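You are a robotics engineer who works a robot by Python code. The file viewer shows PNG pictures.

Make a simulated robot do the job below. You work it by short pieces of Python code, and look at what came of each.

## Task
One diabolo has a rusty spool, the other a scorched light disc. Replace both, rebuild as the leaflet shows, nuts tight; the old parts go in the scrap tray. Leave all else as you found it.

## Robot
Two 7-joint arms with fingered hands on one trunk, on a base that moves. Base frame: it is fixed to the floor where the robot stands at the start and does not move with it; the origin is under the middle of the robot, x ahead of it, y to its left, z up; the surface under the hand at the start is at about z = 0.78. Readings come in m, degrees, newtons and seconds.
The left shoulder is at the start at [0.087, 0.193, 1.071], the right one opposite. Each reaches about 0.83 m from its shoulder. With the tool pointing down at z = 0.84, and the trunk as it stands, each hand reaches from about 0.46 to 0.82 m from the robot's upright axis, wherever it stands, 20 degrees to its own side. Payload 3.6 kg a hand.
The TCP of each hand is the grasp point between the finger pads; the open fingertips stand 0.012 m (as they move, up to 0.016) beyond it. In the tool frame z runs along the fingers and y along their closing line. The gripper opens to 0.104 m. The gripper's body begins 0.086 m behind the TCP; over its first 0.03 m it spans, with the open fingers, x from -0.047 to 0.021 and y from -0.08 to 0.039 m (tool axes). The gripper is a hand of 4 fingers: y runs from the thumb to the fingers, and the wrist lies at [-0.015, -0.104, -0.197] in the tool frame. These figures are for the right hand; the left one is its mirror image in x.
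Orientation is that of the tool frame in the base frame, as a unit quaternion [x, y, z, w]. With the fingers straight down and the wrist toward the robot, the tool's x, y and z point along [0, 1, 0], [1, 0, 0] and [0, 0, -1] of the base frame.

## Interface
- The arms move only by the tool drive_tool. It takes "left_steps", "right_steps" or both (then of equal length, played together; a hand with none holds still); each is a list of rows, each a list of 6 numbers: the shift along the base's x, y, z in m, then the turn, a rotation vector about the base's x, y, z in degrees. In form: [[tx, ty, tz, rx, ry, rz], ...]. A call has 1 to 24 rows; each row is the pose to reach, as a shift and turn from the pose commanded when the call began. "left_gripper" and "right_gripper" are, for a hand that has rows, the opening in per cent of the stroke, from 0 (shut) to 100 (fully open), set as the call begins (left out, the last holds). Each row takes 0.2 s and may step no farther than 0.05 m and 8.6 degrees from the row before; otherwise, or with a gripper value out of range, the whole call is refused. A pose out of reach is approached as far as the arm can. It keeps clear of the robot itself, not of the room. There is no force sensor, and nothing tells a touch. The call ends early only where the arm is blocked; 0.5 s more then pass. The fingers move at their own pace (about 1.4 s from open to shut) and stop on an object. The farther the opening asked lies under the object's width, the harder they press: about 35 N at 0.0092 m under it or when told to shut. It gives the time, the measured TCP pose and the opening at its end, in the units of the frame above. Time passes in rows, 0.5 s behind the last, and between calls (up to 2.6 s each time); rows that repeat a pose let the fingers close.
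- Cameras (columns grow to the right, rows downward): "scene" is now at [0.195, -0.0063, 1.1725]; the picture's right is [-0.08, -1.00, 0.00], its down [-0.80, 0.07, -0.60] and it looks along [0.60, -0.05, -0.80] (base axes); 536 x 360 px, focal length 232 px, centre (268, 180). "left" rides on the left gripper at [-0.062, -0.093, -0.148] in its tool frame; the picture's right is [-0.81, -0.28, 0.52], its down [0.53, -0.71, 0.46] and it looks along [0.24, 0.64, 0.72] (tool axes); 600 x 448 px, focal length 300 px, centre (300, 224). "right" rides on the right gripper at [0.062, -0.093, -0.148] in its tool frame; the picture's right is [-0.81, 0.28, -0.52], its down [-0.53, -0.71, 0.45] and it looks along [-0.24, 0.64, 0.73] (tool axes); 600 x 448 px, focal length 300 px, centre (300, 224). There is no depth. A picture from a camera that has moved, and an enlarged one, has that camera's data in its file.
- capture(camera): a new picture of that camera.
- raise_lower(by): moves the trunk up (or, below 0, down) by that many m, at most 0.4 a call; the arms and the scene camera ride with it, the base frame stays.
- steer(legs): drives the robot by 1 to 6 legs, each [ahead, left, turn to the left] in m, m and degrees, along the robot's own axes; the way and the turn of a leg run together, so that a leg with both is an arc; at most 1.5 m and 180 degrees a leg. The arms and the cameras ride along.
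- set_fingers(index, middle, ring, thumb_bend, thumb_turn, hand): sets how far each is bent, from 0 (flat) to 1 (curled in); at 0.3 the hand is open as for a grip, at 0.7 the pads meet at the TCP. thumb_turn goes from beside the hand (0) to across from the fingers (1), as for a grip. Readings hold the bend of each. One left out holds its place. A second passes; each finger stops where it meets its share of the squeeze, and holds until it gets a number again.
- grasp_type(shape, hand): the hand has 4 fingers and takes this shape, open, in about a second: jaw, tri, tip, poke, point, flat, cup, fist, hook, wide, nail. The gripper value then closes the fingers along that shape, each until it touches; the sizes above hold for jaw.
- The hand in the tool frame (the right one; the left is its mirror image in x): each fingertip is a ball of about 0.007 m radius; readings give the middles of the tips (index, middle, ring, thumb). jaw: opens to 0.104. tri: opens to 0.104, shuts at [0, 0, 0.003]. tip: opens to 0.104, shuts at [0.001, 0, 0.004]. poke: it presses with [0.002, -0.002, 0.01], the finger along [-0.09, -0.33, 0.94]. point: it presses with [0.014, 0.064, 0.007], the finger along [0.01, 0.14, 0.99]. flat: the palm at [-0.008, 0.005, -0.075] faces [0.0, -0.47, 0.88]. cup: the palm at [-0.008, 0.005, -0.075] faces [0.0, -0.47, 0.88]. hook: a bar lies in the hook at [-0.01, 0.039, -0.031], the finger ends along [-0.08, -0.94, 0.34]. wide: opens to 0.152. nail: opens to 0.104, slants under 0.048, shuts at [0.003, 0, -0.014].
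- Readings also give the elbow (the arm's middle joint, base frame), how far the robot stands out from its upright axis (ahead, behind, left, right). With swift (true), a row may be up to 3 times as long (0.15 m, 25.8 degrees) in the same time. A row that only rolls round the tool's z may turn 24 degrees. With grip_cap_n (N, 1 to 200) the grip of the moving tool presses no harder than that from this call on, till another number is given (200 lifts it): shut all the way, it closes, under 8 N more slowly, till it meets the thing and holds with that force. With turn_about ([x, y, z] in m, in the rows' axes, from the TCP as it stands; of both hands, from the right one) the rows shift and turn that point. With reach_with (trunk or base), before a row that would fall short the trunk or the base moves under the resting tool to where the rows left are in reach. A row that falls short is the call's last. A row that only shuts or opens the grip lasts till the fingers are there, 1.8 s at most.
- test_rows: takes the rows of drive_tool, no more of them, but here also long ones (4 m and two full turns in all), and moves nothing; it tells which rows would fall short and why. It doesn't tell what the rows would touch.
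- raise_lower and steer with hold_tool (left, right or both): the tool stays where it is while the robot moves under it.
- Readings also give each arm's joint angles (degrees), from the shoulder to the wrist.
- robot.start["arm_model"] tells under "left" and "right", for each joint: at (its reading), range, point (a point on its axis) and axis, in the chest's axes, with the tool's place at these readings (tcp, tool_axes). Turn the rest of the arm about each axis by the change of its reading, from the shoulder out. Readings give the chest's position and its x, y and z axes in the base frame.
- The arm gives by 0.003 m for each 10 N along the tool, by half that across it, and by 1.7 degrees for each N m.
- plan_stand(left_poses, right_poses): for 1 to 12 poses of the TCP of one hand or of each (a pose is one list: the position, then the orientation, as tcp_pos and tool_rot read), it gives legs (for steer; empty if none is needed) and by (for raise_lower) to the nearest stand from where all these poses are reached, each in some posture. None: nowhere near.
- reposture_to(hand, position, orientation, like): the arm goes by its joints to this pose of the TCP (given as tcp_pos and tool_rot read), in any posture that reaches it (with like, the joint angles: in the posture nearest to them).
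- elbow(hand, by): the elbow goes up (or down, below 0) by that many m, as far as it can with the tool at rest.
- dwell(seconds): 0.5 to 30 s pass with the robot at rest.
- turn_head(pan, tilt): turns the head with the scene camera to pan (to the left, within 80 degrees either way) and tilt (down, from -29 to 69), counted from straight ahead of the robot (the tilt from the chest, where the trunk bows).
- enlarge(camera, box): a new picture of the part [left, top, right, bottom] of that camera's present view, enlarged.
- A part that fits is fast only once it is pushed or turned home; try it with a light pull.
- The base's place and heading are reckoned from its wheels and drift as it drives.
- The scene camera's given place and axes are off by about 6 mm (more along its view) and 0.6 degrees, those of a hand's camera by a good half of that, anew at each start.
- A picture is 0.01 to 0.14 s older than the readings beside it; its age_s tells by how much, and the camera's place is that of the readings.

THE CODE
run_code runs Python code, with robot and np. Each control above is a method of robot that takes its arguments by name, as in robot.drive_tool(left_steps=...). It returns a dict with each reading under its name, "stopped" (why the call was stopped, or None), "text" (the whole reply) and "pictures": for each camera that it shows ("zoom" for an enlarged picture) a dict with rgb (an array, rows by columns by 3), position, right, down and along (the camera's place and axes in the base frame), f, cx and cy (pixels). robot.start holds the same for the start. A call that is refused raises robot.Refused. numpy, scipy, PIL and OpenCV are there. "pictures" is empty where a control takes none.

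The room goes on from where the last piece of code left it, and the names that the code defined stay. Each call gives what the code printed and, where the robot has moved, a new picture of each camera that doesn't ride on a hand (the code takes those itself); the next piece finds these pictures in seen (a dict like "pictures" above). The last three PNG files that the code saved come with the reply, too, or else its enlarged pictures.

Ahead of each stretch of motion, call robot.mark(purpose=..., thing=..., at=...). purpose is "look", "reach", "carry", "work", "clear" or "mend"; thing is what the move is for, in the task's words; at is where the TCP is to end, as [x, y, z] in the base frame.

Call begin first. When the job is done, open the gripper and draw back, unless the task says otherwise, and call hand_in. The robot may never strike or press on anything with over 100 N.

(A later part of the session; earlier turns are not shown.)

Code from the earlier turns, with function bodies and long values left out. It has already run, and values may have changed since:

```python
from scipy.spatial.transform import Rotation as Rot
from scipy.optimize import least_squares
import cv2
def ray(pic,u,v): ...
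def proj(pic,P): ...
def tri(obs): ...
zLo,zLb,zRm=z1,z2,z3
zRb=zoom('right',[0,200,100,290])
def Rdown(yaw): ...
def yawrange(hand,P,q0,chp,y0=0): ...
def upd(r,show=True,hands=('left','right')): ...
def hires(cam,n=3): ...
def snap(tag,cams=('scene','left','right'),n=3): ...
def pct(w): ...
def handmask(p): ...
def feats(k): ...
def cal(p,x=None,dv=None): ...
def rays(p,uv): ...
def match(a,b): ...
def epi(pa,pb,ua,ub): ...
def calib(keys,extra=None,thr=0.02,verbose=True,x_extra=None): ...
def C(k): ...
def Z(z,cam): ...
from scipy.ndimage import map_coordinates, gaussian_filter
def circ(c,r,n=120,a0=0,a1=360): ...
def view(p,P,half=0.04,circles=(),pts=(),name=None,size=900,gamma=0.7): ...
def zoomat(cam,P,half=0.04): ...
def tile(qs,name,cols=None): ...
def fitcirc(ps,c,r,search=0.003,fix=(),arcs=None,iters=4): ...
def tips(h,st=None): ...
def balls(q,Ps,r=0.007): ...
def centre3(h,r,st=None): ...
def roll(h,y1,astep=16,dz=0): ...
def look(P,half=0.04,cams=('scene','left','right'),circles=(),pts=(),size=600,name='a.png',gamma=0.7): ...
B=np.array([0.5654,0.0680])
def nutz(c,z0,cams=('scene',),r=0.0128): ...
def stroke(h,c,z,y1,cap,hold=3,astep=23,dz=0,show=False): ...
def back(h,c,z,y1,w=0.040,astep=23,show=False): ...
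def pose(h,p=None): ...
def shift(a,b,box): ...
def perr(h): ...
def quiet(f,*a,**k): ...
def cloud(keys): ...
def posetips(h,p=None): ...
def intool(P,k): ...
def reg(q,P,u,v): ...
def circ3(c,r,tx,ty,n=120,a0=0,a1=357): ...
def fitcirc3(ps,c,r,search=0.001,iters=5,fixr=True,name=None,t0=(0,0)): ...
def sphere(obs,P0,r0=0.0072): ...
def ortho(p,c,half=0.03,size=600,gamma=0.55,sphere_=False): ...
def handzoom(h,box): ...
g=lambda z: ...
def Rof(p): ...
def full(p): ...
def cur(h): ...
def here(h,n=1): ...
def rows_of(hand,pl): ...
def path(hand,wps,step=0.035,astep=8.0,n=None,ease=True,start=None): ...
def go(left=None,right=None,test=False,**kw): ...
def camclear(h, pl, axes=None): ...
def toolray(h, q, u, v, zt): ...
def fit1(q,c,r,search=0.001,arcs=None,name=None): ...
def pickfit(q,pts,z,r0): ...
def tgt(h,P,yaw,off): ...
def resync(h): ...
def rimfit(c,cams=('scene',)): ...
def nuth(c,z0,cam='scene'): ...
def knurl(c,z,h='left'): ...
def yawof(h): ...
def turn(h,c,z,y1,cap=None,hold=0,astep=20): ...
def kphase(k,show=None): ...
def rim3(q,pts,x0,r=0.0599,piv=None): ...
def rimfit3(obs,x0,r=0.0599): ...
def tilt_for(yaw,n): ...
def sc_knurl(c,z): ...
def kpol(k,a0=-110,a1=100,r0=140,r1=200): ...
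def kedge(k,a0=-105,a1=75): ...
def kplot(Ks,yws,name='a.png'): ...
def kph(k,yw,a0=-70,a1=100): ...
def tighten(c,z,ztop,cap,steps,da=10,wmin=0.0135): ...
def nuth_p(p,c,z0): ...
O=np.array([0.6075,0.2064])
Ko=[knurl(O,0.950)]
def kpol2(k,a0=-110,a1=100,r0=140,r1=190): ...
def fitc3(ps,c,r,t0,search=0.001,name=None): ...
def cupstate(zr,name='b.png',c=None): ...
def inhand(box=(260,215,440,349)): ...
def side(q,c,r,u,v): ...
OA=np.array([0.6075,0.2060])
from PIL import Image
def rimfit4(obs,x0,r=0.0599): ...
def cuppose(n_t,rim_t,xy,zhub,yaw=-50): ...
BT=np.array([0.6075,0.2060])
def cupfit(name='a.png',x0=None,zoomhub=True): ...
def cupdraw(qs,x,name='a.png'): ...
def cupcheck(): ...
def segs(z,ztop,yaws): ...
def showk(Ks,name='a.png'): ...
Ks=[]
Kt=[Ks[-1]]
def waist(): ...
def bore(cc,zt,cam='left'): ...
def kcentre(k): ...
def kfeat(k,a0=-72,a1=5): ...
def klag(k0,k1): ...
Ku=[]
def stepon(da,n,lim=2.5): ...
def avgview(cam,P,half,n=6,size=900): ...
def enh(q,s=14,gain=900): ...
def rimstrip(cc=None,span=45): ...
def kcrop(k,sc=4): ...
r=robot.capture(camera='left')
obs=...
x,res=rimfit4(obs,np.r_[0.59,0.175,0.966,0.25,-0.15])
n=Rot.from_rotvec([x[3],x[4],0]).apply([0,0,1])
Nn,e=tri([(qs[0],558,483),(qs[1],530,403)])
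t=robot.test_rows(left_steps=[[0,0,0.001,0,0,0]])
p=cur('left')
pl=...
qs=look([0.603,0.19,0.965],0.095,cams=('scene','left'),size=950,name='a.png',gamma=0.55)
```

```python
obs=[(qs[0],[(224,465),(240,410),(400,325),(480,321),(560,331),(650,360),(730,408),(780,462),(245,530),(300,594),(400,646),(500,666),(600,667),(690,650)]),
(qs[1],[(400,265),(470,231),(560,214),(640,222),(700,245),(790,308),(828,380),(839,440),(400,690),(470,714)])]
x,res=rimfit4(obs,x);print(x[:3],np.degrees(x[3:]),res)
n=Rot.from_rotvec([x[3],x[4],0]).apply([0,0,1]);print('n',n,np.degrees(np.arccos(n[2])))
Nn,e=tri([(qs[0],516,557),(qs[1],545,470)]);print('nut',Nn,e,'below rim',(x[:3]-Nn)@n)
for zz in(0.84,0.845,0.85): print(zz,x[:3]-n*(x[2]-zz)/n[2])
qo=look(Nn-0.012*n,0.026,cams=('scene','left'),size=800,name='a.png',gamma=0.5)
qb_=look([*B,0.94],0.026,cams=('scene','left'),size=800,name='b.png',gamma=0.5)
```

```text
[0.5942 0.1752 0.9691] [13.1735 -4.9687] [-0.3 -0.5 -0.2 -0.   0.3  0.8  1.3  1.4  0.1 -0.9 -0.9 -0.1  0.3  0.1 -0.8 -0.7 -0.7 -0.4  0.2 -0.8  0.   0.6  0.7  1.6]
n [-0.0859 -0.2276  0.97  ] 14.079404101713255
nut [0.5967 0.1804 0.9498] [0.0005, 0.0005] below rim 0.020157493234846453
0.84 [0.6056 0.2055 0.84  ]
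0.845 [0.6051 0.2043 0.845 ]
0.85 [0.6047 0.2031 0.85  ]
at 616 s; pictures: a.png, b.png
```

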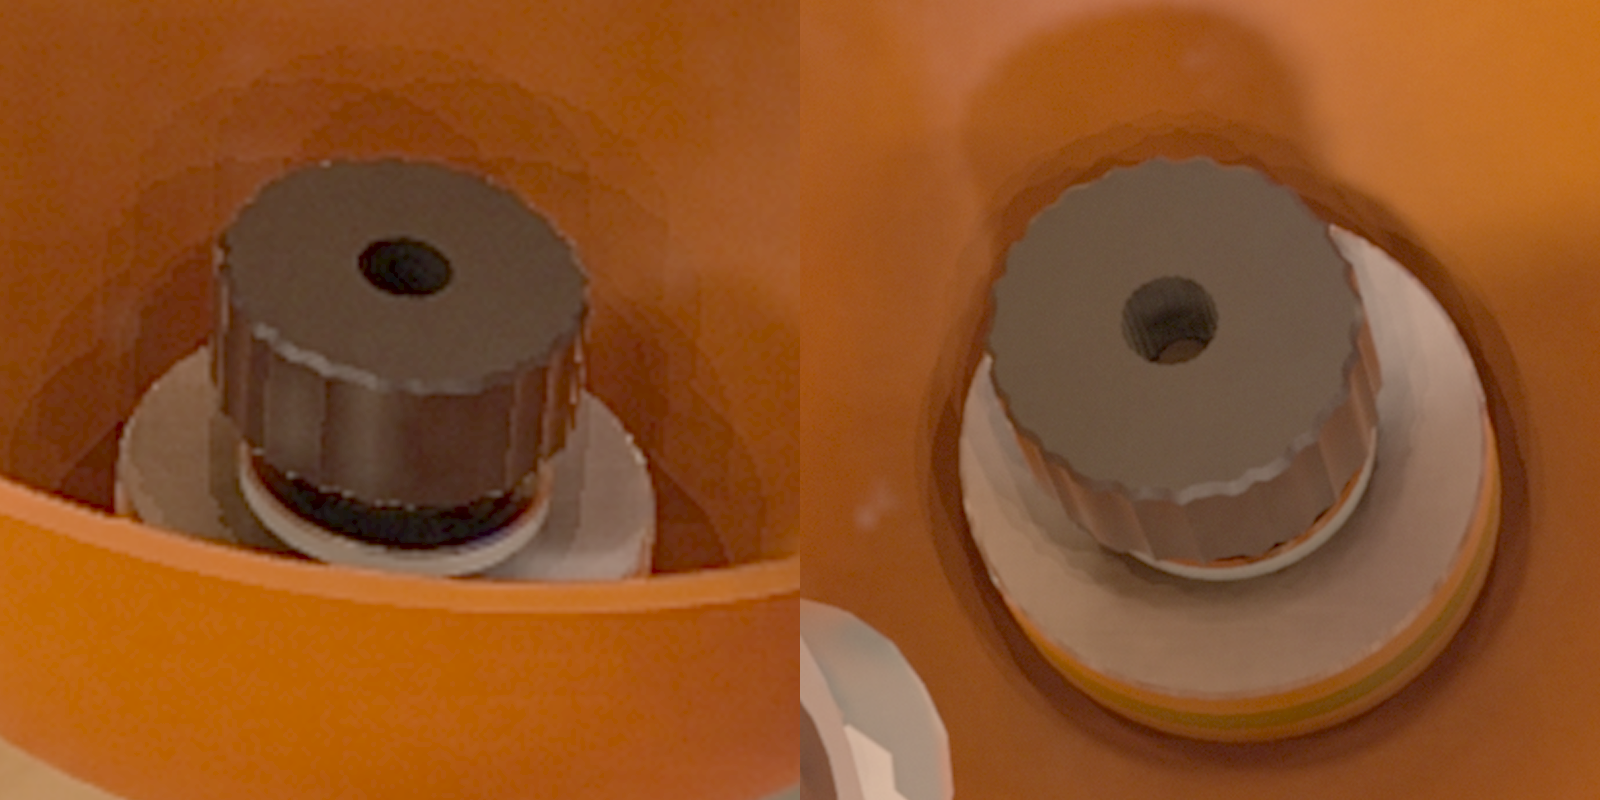

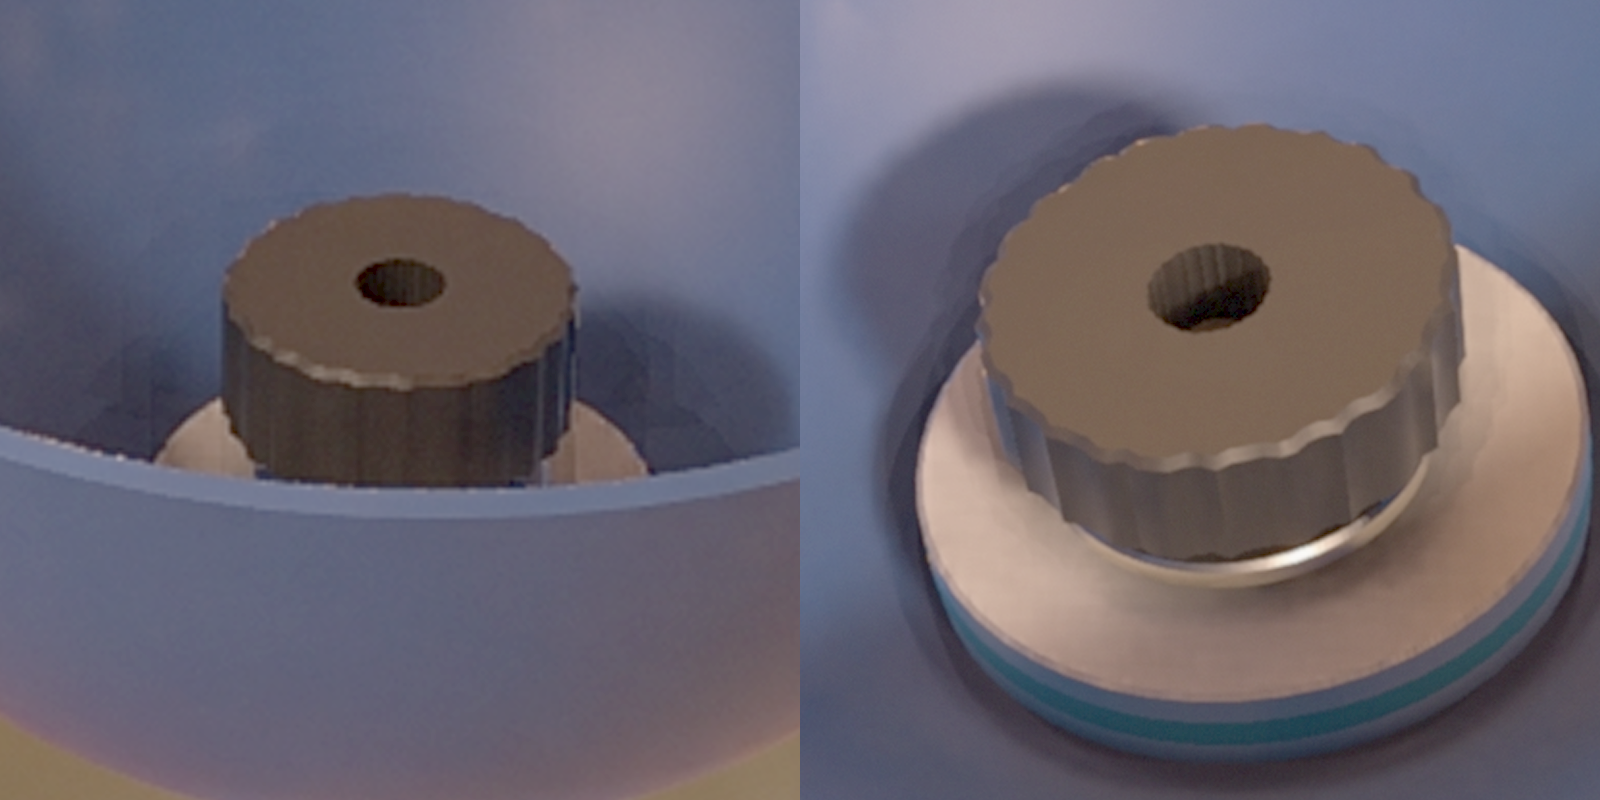

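```python
def depth(q,C,n,edge_uv,rf=0.00172):
    cam=np.array(q['position']);w=C-cam;a=w-(w@n)*n;a/=np.linalg.norm(a)
    t=proj(q,C-0.006*n)-proj(q,C);t/=np.linalg.norm(t)
    ds=np.arange(0.002,0.012,0.00002);e=[(proj(q,C-d*n+rf*a)-np.array(edge_uv))@t for d in ds]
    return ds[np.argmin(np.abs(e))],np.degrees(np.arccos(-w@n/np.linalg.norm(w)))
Ao=avgview('left',Nn,0.006,n=8,size=700);Ab=avgview('left',[*B,0.950],0.006,n=8,size=700)
ims=[]
for A in(Ao,Ab):
    f=A['f32'];f=(f/np.percentile(f,95)).clip(0,1)**0.5*255;im=f.astype(np.uint8).copy()
    im[::50,::5]=(0,255,0);im[::5,::50]=(0,255,0);ims.append(im)
Image.fromarray(np.hstack(ims)).save('a.png')
```

```text
at 616 s; pictures: a.png
```

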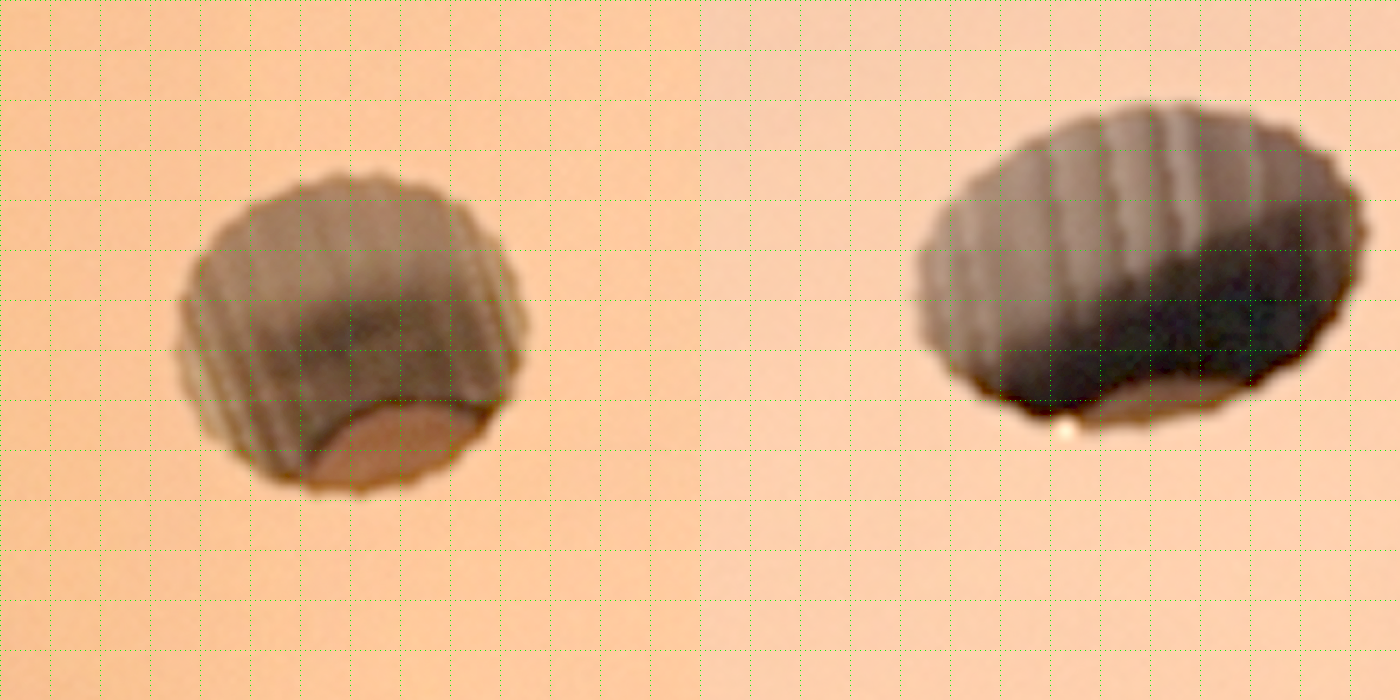

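```python
def onplane(q,u,v,P,n):
    o,d=ray(q,u,v);return o+d*((P-o)@n)/(d@n)
Co=onplane(Ao,352,333,Nn,n);Cb=onplane(Ab,441,266,np.r_[B,0.95],np.array([0,0,1.]))
print(Co,Cb)
print('orange',depth(Ao,Co,n,(380,407)))
print('blue',depth(Ab,Cb,np.array([0,0,1.]),(457,382)))
ims=[]
for A,C,nn,d in((Ao,Co,n,depth(Ao,Co,n,(380,407))[0]),(Ab,Cb,np.array([0,0,1.]),depth(Ab,Cb,np.array([0,0,1.]),(457,382))[0])):
    f=A['f32'];im=((f/np.percentile(f,95)).clip(0,1)**0.5*255).astype(np.uint8).copy()
    for cc,r_ in((C,0.0032),(C-d*nn,0.00172)):
        for u,v in proj(A,circ3(cc,r_,-np.arcsin(nn[1]),np.arctan2(nn[0],nn[2]),60)): cv2.circle(im,(int(u),int(v)),1,(0,255,0),-1)
    ims.append(im)
Image.fromarray(np.hstack(ims)).save('a.png')
```

```text
[0.5969 0.1801 0.9498] [0.5648 0.0661 0.95  ]
orange (np.float64(0.006440000000000012), np.float64(27.87153312707597))
blue (np.float64(0.00582000000000001), np.float64(36.00117465491532))
at 616 s; pictures: a.png
```

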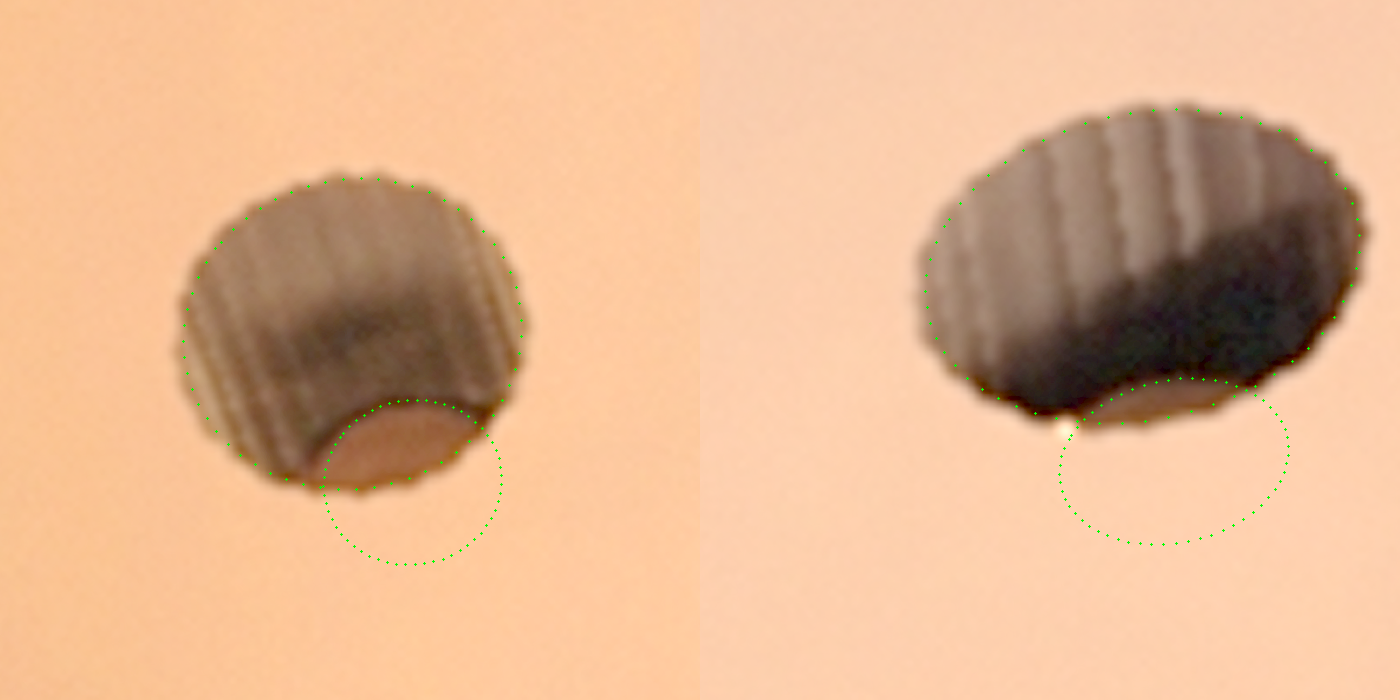

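```python
def kbore(k,sc=3):
    cu,cv_=kcentre(k)
    M=np.array([[sc,0,-(cu-55)*sc],[0,sc,-(cv_-55)*sc]],float)
    return cv2.warpAffine(gaussian_filter(k['ov'].astype(np.float32),(1.3,1.3,0)),M,(110*sc,110*sc),flags=cv2.INTER_CUBIC)
def nb(f):
    g=f.sum(2);lo=np.percentile(g,0.5);hi=np.percentile(g[80:250,80:250],90)
    return np.clip((f*3-lo*0.8)/(hi-lo*0.8)*200,0,255).astype(np.uint8)
rows=[Ko[:6],Ks[:3]+Kt[2:5],Ku[3:9]]
Image.fromarray(np.vstack([np.hstack([nb(kbore(k)) for k in r_]) for r_ in rows])).save('a.png')
Image.fromarray(np.hstack([nb(np.mean([kbore(k) for k in r_],0)) for r_ in (Ko[:3],Ks[:3],Kt[1:],Ku[1:5],Ku[5:9])])).save('b.png')
```

```text
at 616 s; pictures: a.png, b.png
```

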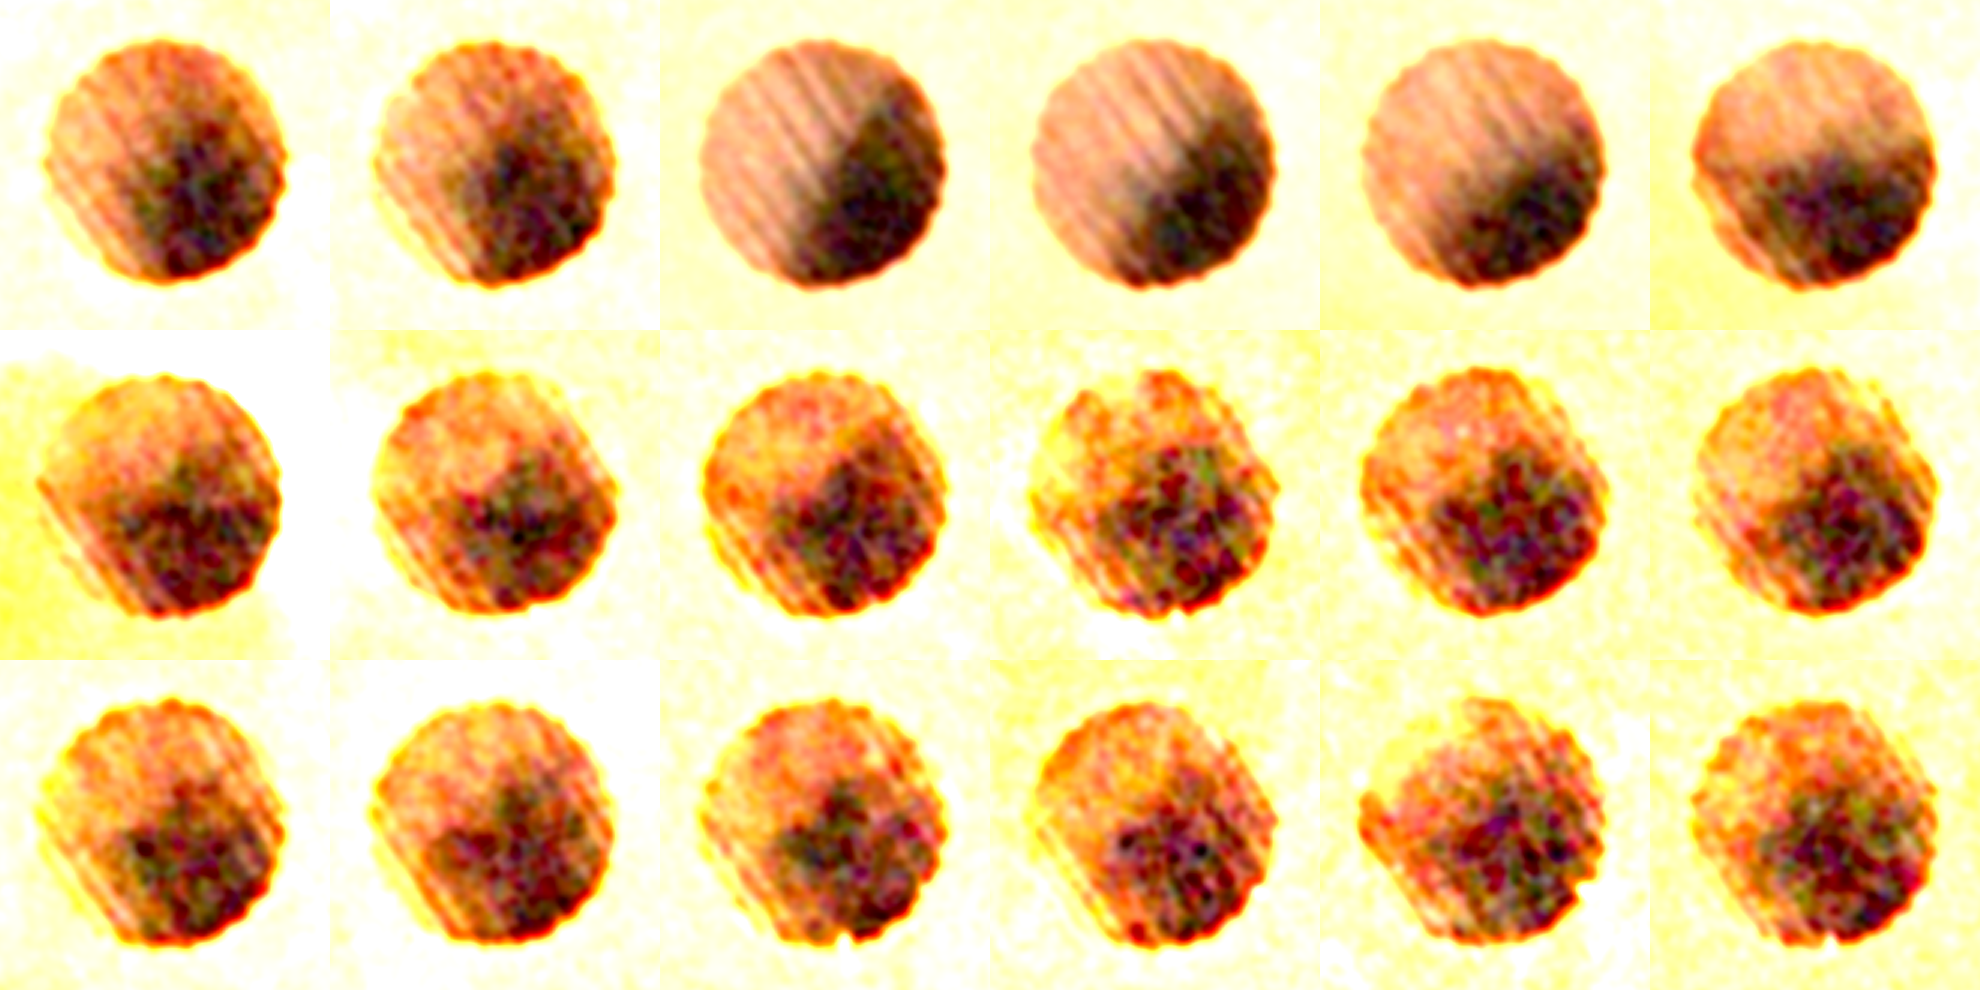

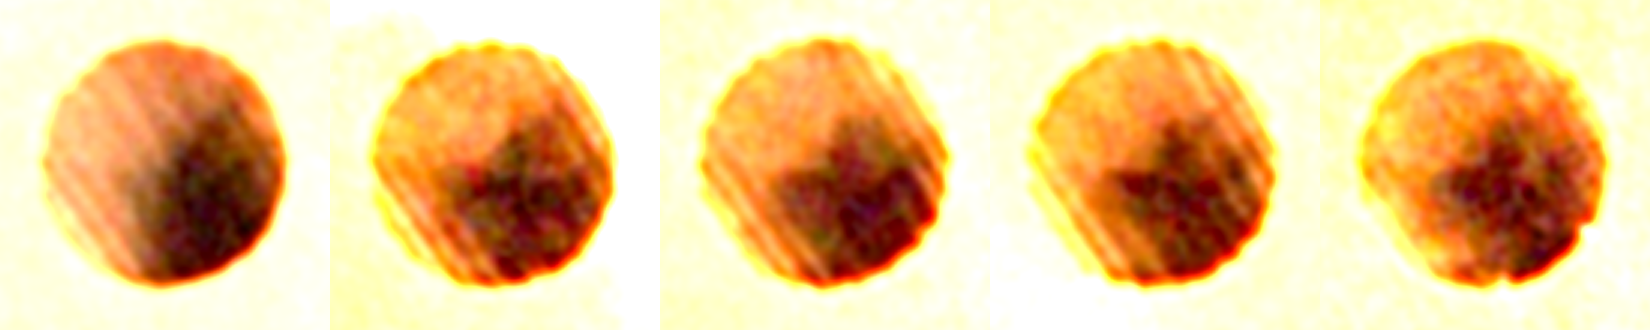

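```python
names=['P0','S1','z3','zLo','zLb','zRm','zRb','zSd','zSp','zS2','zL2','zR2','L1','zs','zr','zl','sa','lb','rb','qc','qd','s0','s1','s2','w0','w1','w2','w3','hq','q0']
ims=[]
for nm in names:
    v=globals()[nm];im=v.get('rgb',v.get('ov'));t=v.get('st',{}).get('t') if isinstance(v.get('st'),dict) else None
    im=cv2.resize((255*(im/255.)**0.7).astype(np.uint8),(320,240),interpolation=cv2.INTER_AREA);cv2.putText(im,f'{nm} {t} {v.get("cam")}',(4,18),0,0.55,(0,255,0),2);ims.append(im)
Image.fromarray(np.vstack([np.hstack(ims[i:i+6]) for i in range(0,30,6)])).save('a.png')
```

```text
at 616 s; pictures: a.png
```

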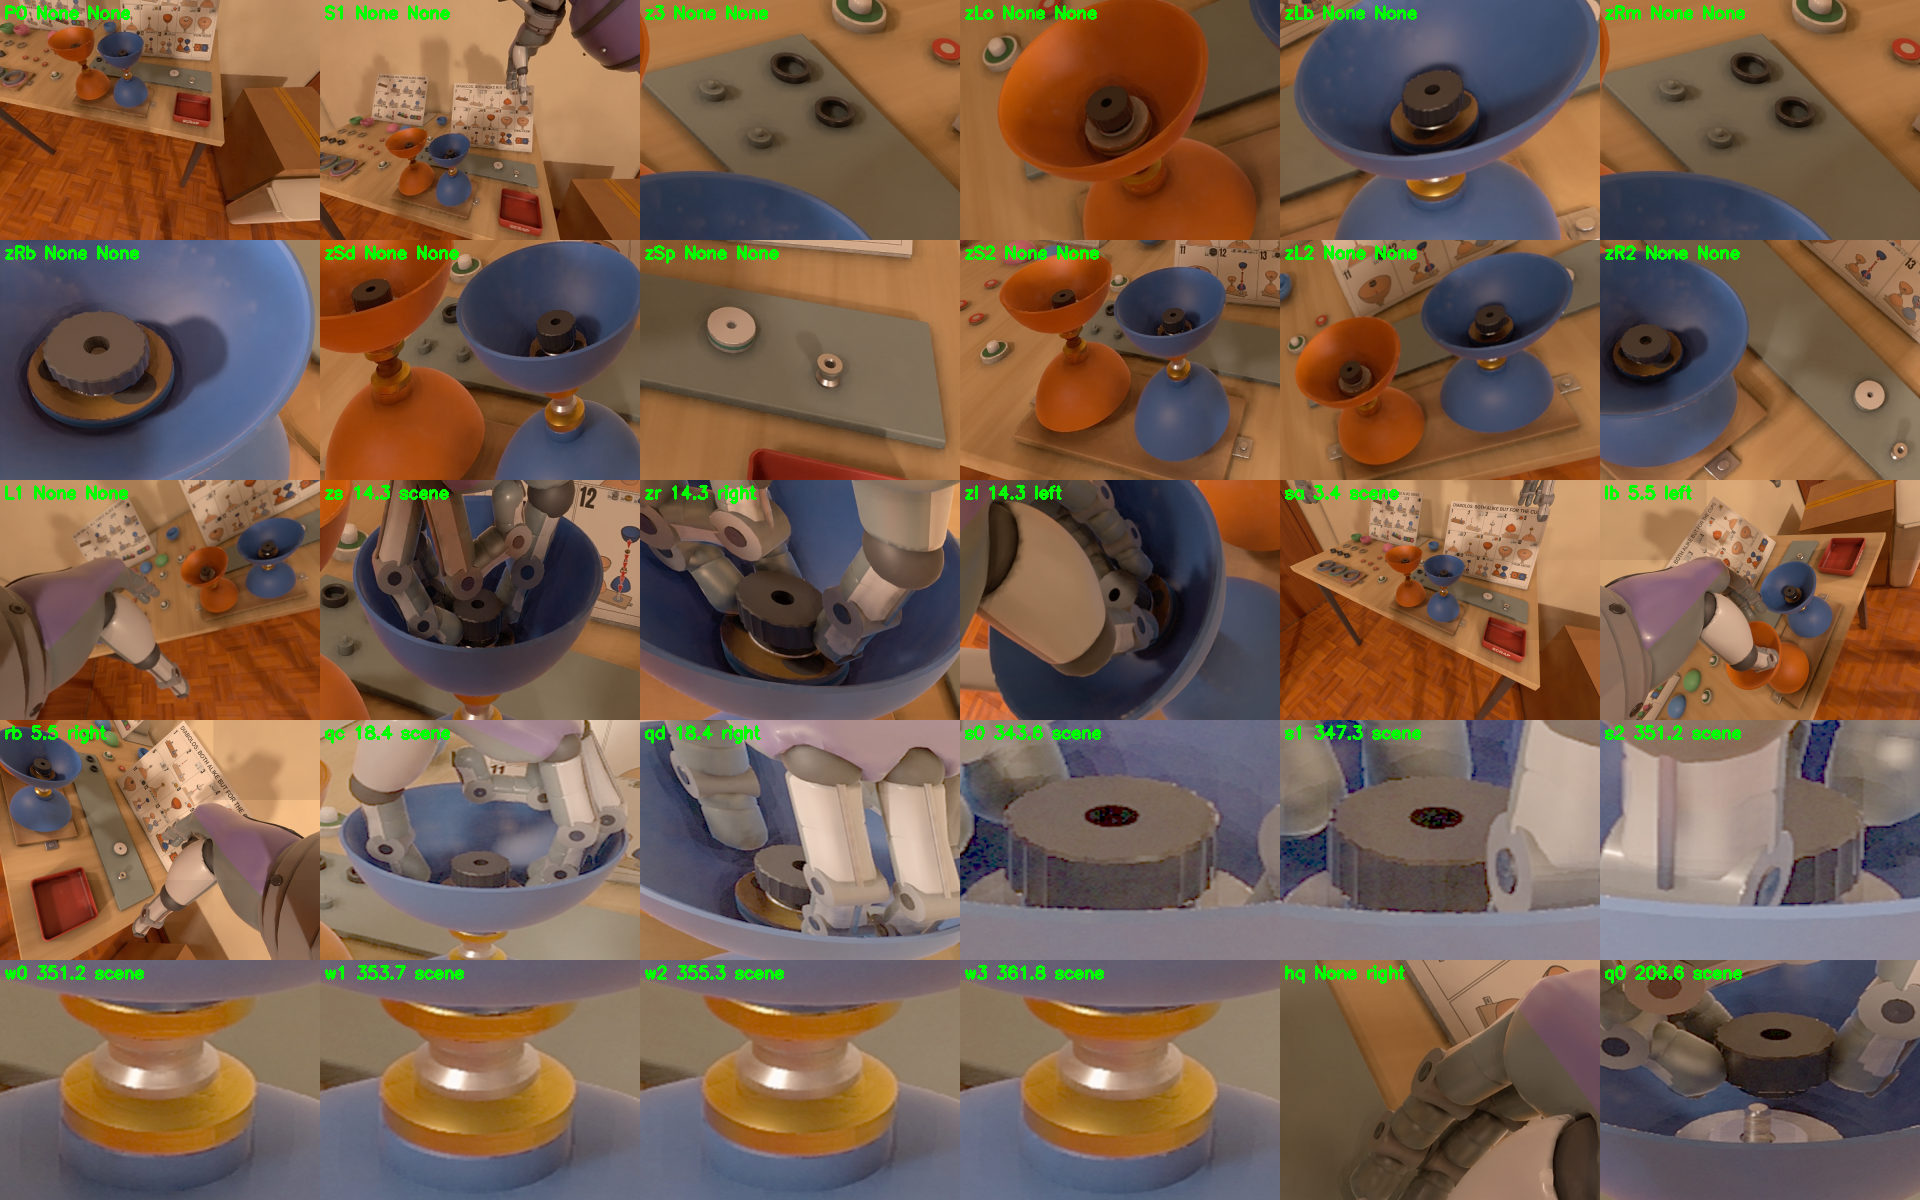

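```python
def bview(z1,cam,C,half=0.006):
    z1=dict(z1);z1['cam']=cam
    try: p=cal(z1)
    except Exception as e: print('cal',e);p=z1
    q=view(p,C,half,size=700,gamma=1.0);q['f32']=q['rgb'].astype(float);return q
def bshow(As,name='a.png',ov=None):
    ims=[]
    for i,A in enumerate(As):
        f=A['f32'];im=((f/np.percentile(f,95)).clip(0,1)**0.6*235).astype(np.uint8).copy()
        if ov is None: im[::50,::5]=(0,255,0);im[::5,::50]=(0,255,0)
        else:
            C,nn,d,rf=ov[i]
            for cc,r_ in((C,0.0032),(C-d*nn,rf)):
                for u,v in proj(A,circ3(cc,r_,-np.arcsin(nn[1]),np.arctan2(nn[0],nn[2]),60)): cv2.circle(im,(int(u),int(v)),1,(0,255,0),-1)
        ims.append(im)
    Image.fromarray(np.hstack(ims)).save(name)
A0b=bview(zRb,'right',[*B,0.95],0.008);A0o=bview(zLo,'left',[*O,0.95],0.008)
bshow([A0b,A0o]);print(zRb['position'],zRb['f'],zLo['position'],zLo['f'])
```

```text
[ 0.4719 -0.0522  1.26  ] 1495.6 [0.3135 0.2424 1.2807] 1346.1
at 616 s; pictures: a.png
```

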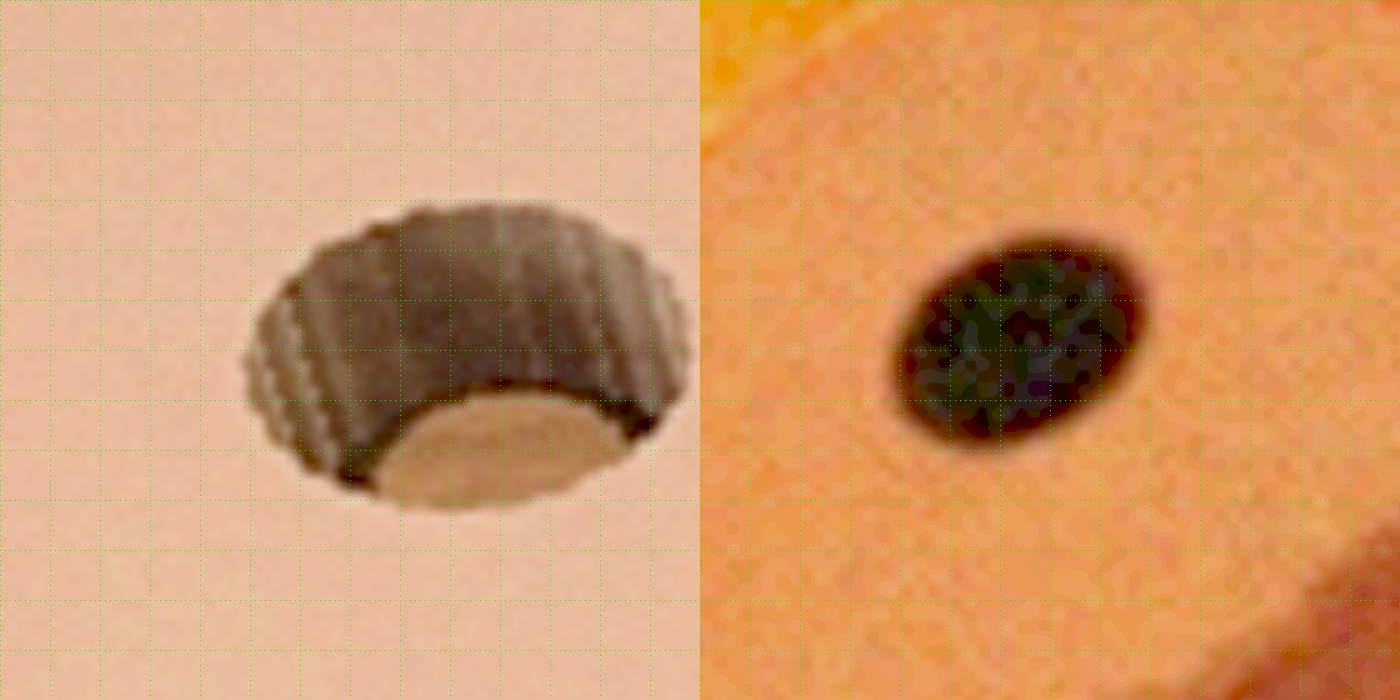

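```python
def borefit(A,C0,nn,bore_pts,flat_pts,rf=None):
    nn=np.array(nn,float)
    Pb=np.array([onplane(A,u,v,C0,nn) for u,v in bore_pts])
    e1=np.cross(nn,[0,1,0]);e1/=np.linalg.norm(e1);e2=np.cross(nn,e1)
    s=least_squares(lambda y:np.linalg.norm(Pb-(C0+y[0]*e1+y[1]*e2),axis=1)-y[2],[0,0,0.003],x_scale=1e-3);C=C0+s.x[0]*e1+s.x[1]*e2;rb=s.x[2]
    def f(y):
        P=np.array([onplane(A,u,v,C-y[0]*nn,nn) for u,v in flat_pts]);return (np.linalg.norm(P-(C-y[0]*nn),axis=1)-(y[1] if rf is None else rf))*1e3
    s=least_squares(f,[0.006,0.002],x_scale=1e-3)
    w=C-A['position'];print('rb %.2f d %.2f rf %.2f angle %.1f'%(rb*1e3,s.x[0]*1e3,(s.x[1] if rf is None else rf)*1e3,np.degrees(np.arccos(-w@nn/np.linalg.norm(w)))),s.fun.round(2))
    return C,nn,s.x[0],(s.x[1] if rf is None else rf)
up=[0,0,1.]
f0=borefit(A0b,np.r_[B,0.95],up,[(245,365),(300,272),(400,215),(500,202),(600,225),(670,280),(692,345),(660,420),(550,488),(450,511),(350,490),(280,445)],[(378,482),(400,440),(450,405),(520,392),(580,402),(625,440)])
RF=f0[3]
f1=borefit(Ab,np.r_[B,0.95],up,[(216,280),(250,197),(350,132),(470,103),(580,123),(650,185),(668,235),(635,320),(560,388),(420,430),(300,408),(235,345)],[(390,407),(420,390),(480,377),(535,384)],RF)
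f2=borefit(Ao,Nn,n,[(177,335),(200,260),(260,200),(350,173),(440,190),(505,255),(528,325),(505,405),(430,470),(350,494),(260,474),(200,415)],[(308,470),(330,437),(370,410),(415,401),(465,408)],RF)
bshow([A0b,Ab,Ao],ov=[f0,f1,f2])
```

```text
rb 3.30 d 6.05 rf 1.95 angle 25.5 [ 0.02 -0.02 -0.   -0.    0.03 -0.02]
rb 3.32 d 6.11 rf 1.95 angle 36.0 [ 0.02  0.03 -0.01 -0.04]
rb 3.31 d 6.81 rf 1.95 angle 27.9 [ 0.18  0.07 -0.04 -0.1  -0.03]
at 616 s; pictures: none, as the robot has not moved
```

```python
YM=-32;Nn=np.array([0.5968,0.1802,0.9498])
tx,ty=tilt_for(YM,n);Rm=Rof(np.r_[0,0,0,YM,tx,ty]);print(tx,ty,Rm[:,2])
Pg=Nn-Rm@np.array([0,-0.001,-0.0018])
robot.mark(purpose='mend',thing='orange diabolo',at=[float(v) for v in Pg])
pl=path('left',[(Pg+0.045*n,YM,tx*0.8,ty*0.8),(Pg+0.022*n,YM,tx,ty),(Pg+0.012*n,YM,tx,ty)],step=0.015,astep=5)
print(len(pl));t=go(left=pl+[np.r_[Pg,YM,tx,ty]],test=True)
if 'every row is in reach' in t['text']:
    go(left=pl,lg=pct(0.042))
    print(perr('left'))
    qs=look(Nn,0.05,cams=('scene','left'),size=900,name='a.png',gamma=0.55,pts=[Nn,pose('left')[0]-0.0102*n])
```

```text
2.8219649182879927 13.799301883698554 [ 0.0859  0.2276 -0.97  ]
6
every row is in reach
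left fingertips at the last pose, as now bent (base frame): [[0.619, 0.156, 0.942], [0.628, 0.171, 0.946], [0.6, 0.19, 1.01], [0.572, 0.196, 0.948]]
left t 617.6 pos [0.5955, 0.1755, 0.9613] yaw -32.1 z [ 0.088  0.232 -0.969] w 0.0423 
  bend [0.54, 0.54, 0.95, 0.53, 1.0] tips [[-0.0097, 0.0285, 0.0045], [0.0089, 0.0284, 0.0033], [0.0249, -0.0074, -0.0569], [0.0001, -0.0282, 0.0033]] 
  q [149.2, 48.1, -106.2, 102.3, 81.5, -61.6, 21.3]
   left err mm [-1.3 -1.8  1.7]
["left joints allow a turn about the tool's z of: [110.0, -170.0]"]
(array([-0.5, -0.9, -0.6]), array([ 0.0857,  0.2305, -0.9693]))
at 618 s; pictures: scene, a.png
```

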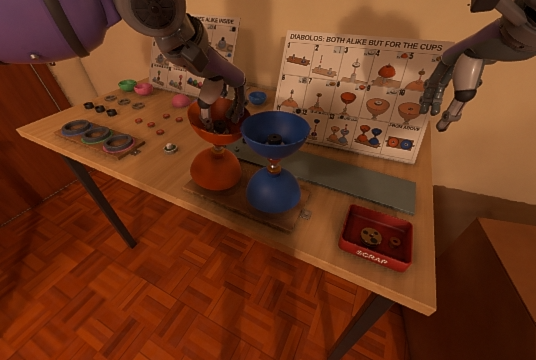

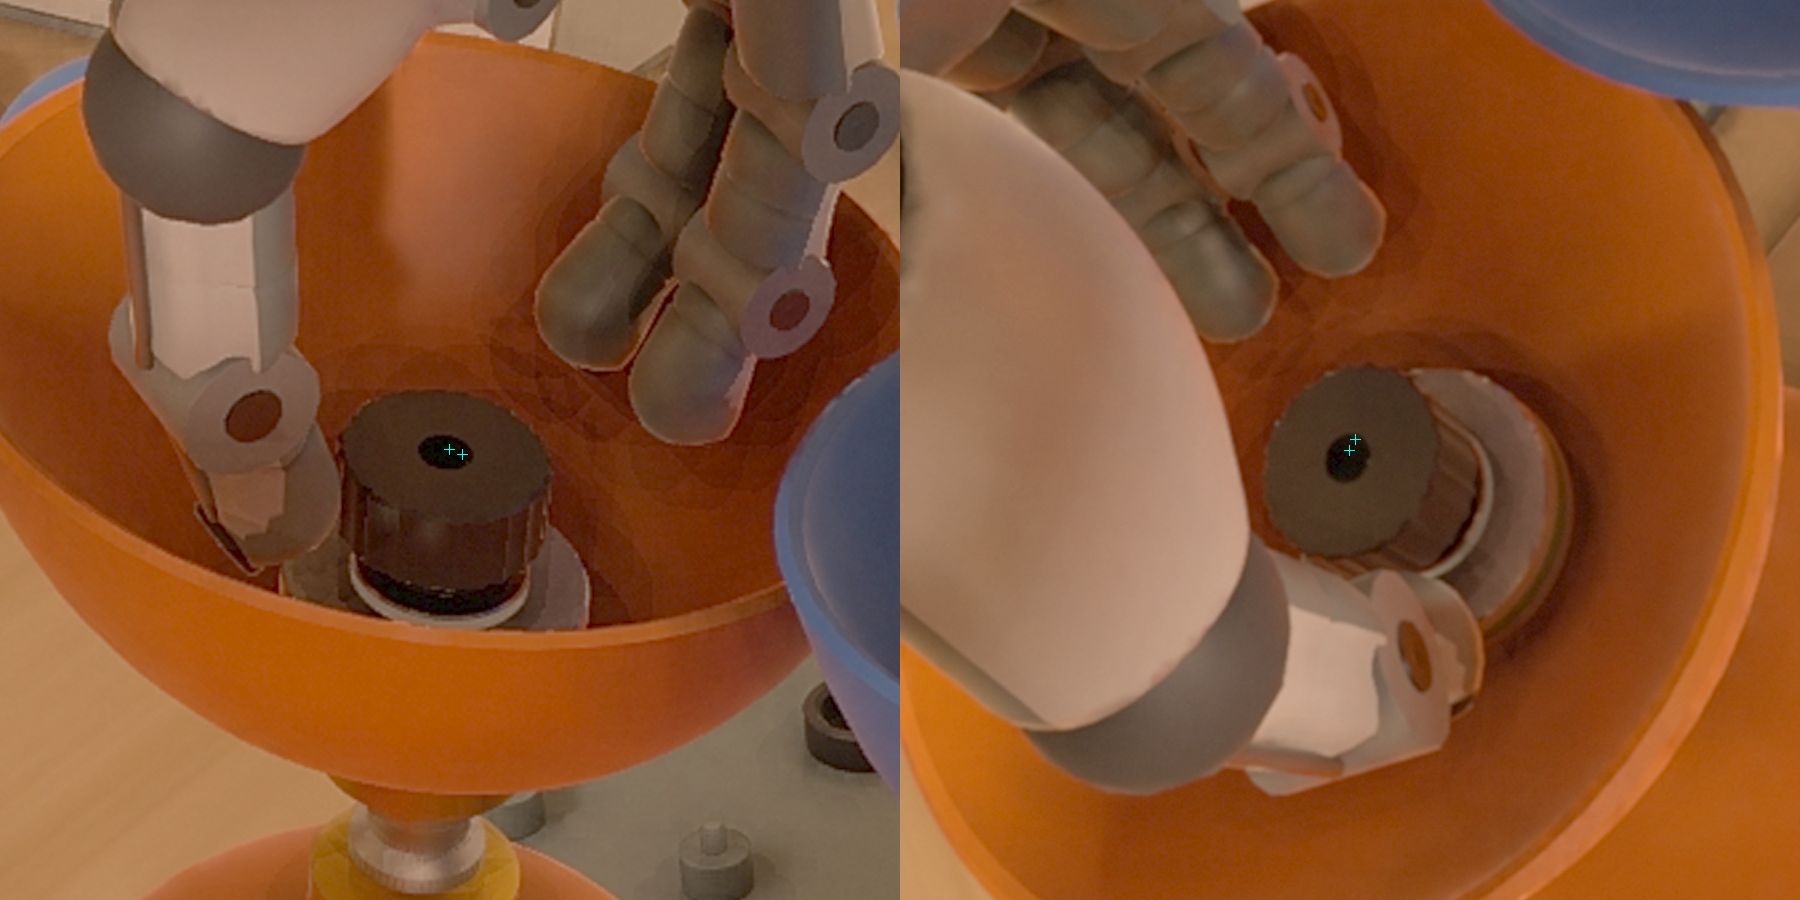

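```python
Pg2=Pg+np.array([0,0.0008,0.0005])
go(left=[np.r_[Pg2+0.006*n,YM,tx,ty],np.r_[Pg2,YM,tx,ty]],show=False)
go(left=[cur('left')]*3,lg=0,cap=9)
print(perr('left'))
qs=look(Nn,0.085,cams=('scene','left'),size=900,name='a.png',gamma=0.55)
print(tri([(qs[0],*proj(qs[0],Nn)),(qs[1],*proj(qs[1],Nn))]))
```

```text
left err mm [0.7 0.3 2.8]
["left joints allow a turn about the tool's z of: [110.0, -170.0]"]
left t 620.3 pos [0.5985, 0.1811, 0.9513] yaw -32.1 z [ 0.086  0.231 -0.969] w 0.017 
  bend [0.66, 0.63, 0.98, 0.62, 1.0] tips [[-0.0081, 0.0121, 0.0041], [0.0088, 0.0174, 0.0047], [0.0245, -0.0071, -0.0598], [0.0, -0.0181, 0.003]] 
  q [147.9, 48.9, -106.6, 102.6, 80.3, -60.5, 21.2]
   left err mm [0.7 0.2 2.8]
["left joints allow a turn about the tool's z of: [110.0, -170.0]"]
(array([ 0.2,  0.4, -0.1]), array([ 0.0879,  0.2293, -0.9695]))
(array([0.5968, 0.1802, 0.9498]), [0.0, 0.0])
at 620 s; pictures: scene, a.png
```

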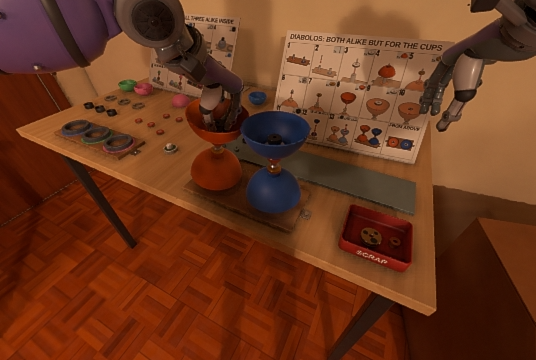

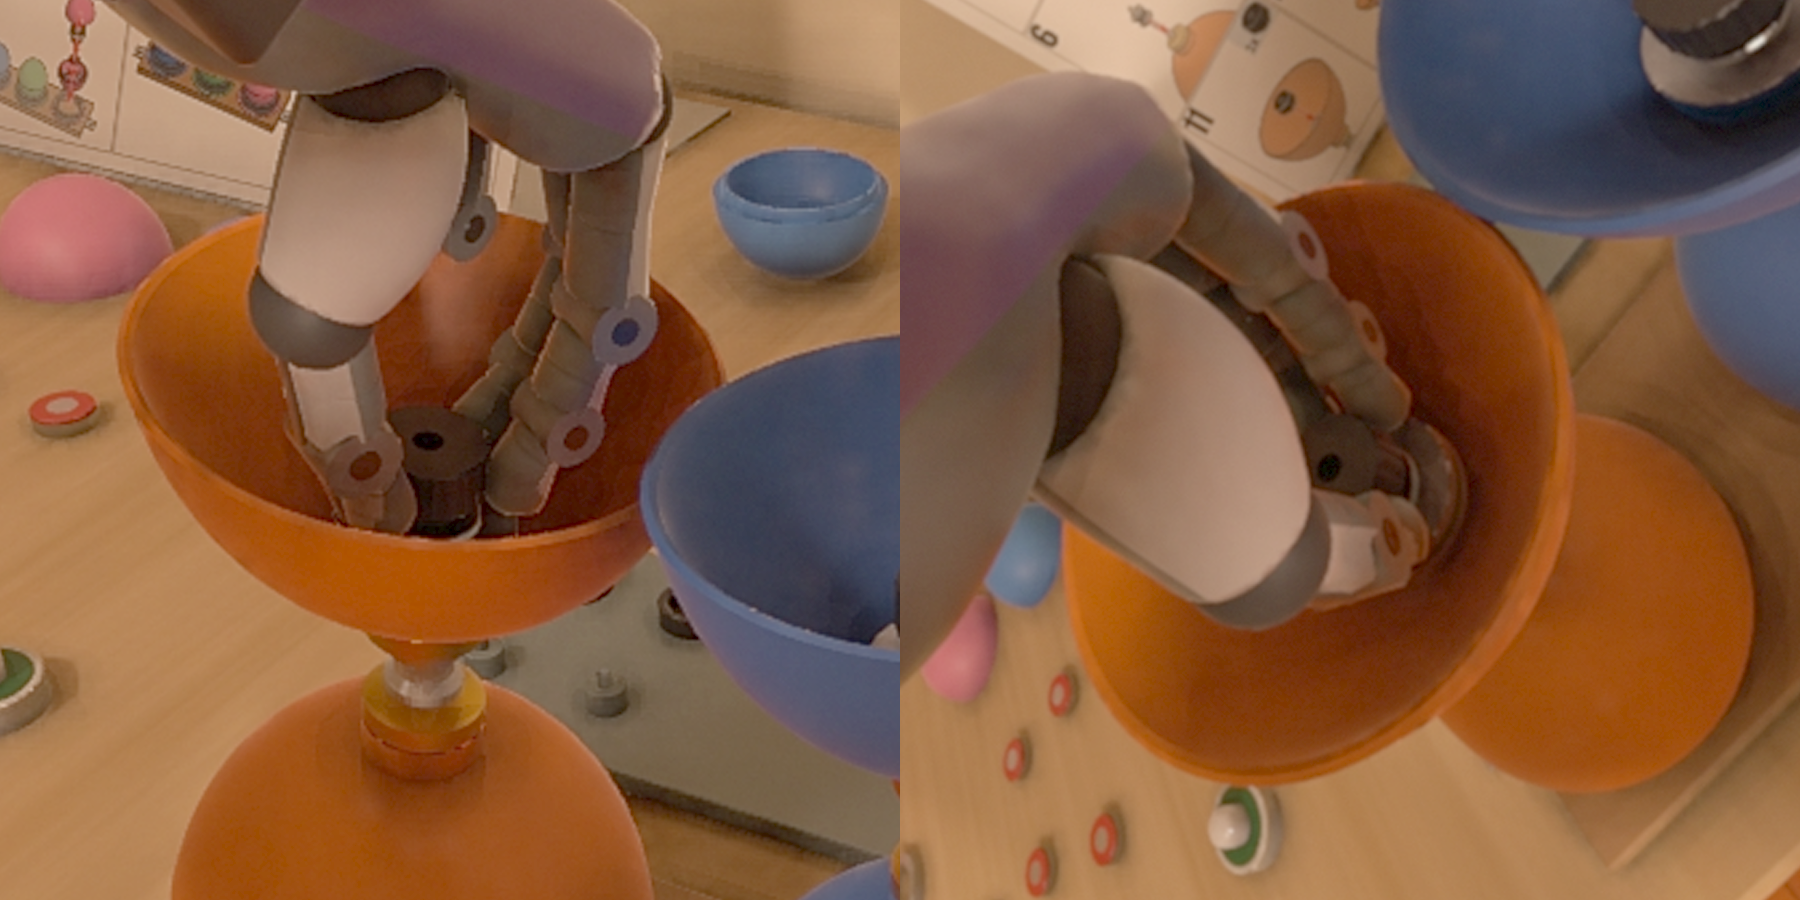

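```python
N2,e=tri([(qs[0],428,440),(qs[1],429,467)]);Pl,Rl=pose('left');off=Rl.T@(N2-Pl);print(N2,e,off)
Pe=np.r_[O,0.9503]-Rdown(YM)@off;print(Pe)
p0=cur('left');pe=np.r_[Pe,YM,0,0]
pl=[p0+(pe-p0)*s+np.r_[0,0,0.001*np.sin(np.pi*s),0,0,0] for s in(0.1,0.28,0.5,0.72,0.9,1.0)]
go(left=pl)
print(perr('left'))
qs=look([*BT,0.93],0.1,cams=('scene','left'),size=950,name='a.png',gamma=0.55,circles=[([*O,0.9706],0.0599),([*BT,0.950],0.013),([*OA,0.9085],0.014)])
```

```text
[0.6006 0.1861 0.9496] [0.0001, 0.0001] [ 0.0056 -0.0005  0.0001]
[0.605  0.2014 0.9504]
left t 621.9 pos [0.6055, 0.1994, 0.9509] yaw -32.1 z [ 0.003 -0.001 -1.   ] w 0.0172 
  bend [0.67, 0.63, 1.0, 0.62, 1.0] tips [[-0.0083, 0.011, 0.0037], [0.0088, 0.0174, 0.0047], [0.0253, -0.0039, -0.0662], [0.0, -0.0181, 0.003]] 
  q [143.0, 54.2, -101.4, 94.6, 95.4, -56.1, 9.3]
   left err mm [ 0.5 -2.   0.5]
["left joints allow a turn about the tool's z of: [90.0, -160.0]"]
(array([-0.2, -2.5, -1.4]), array([ 0.001 , -0.0014, -1.    ]))
at 622 s; pictures: scene, a.png
```

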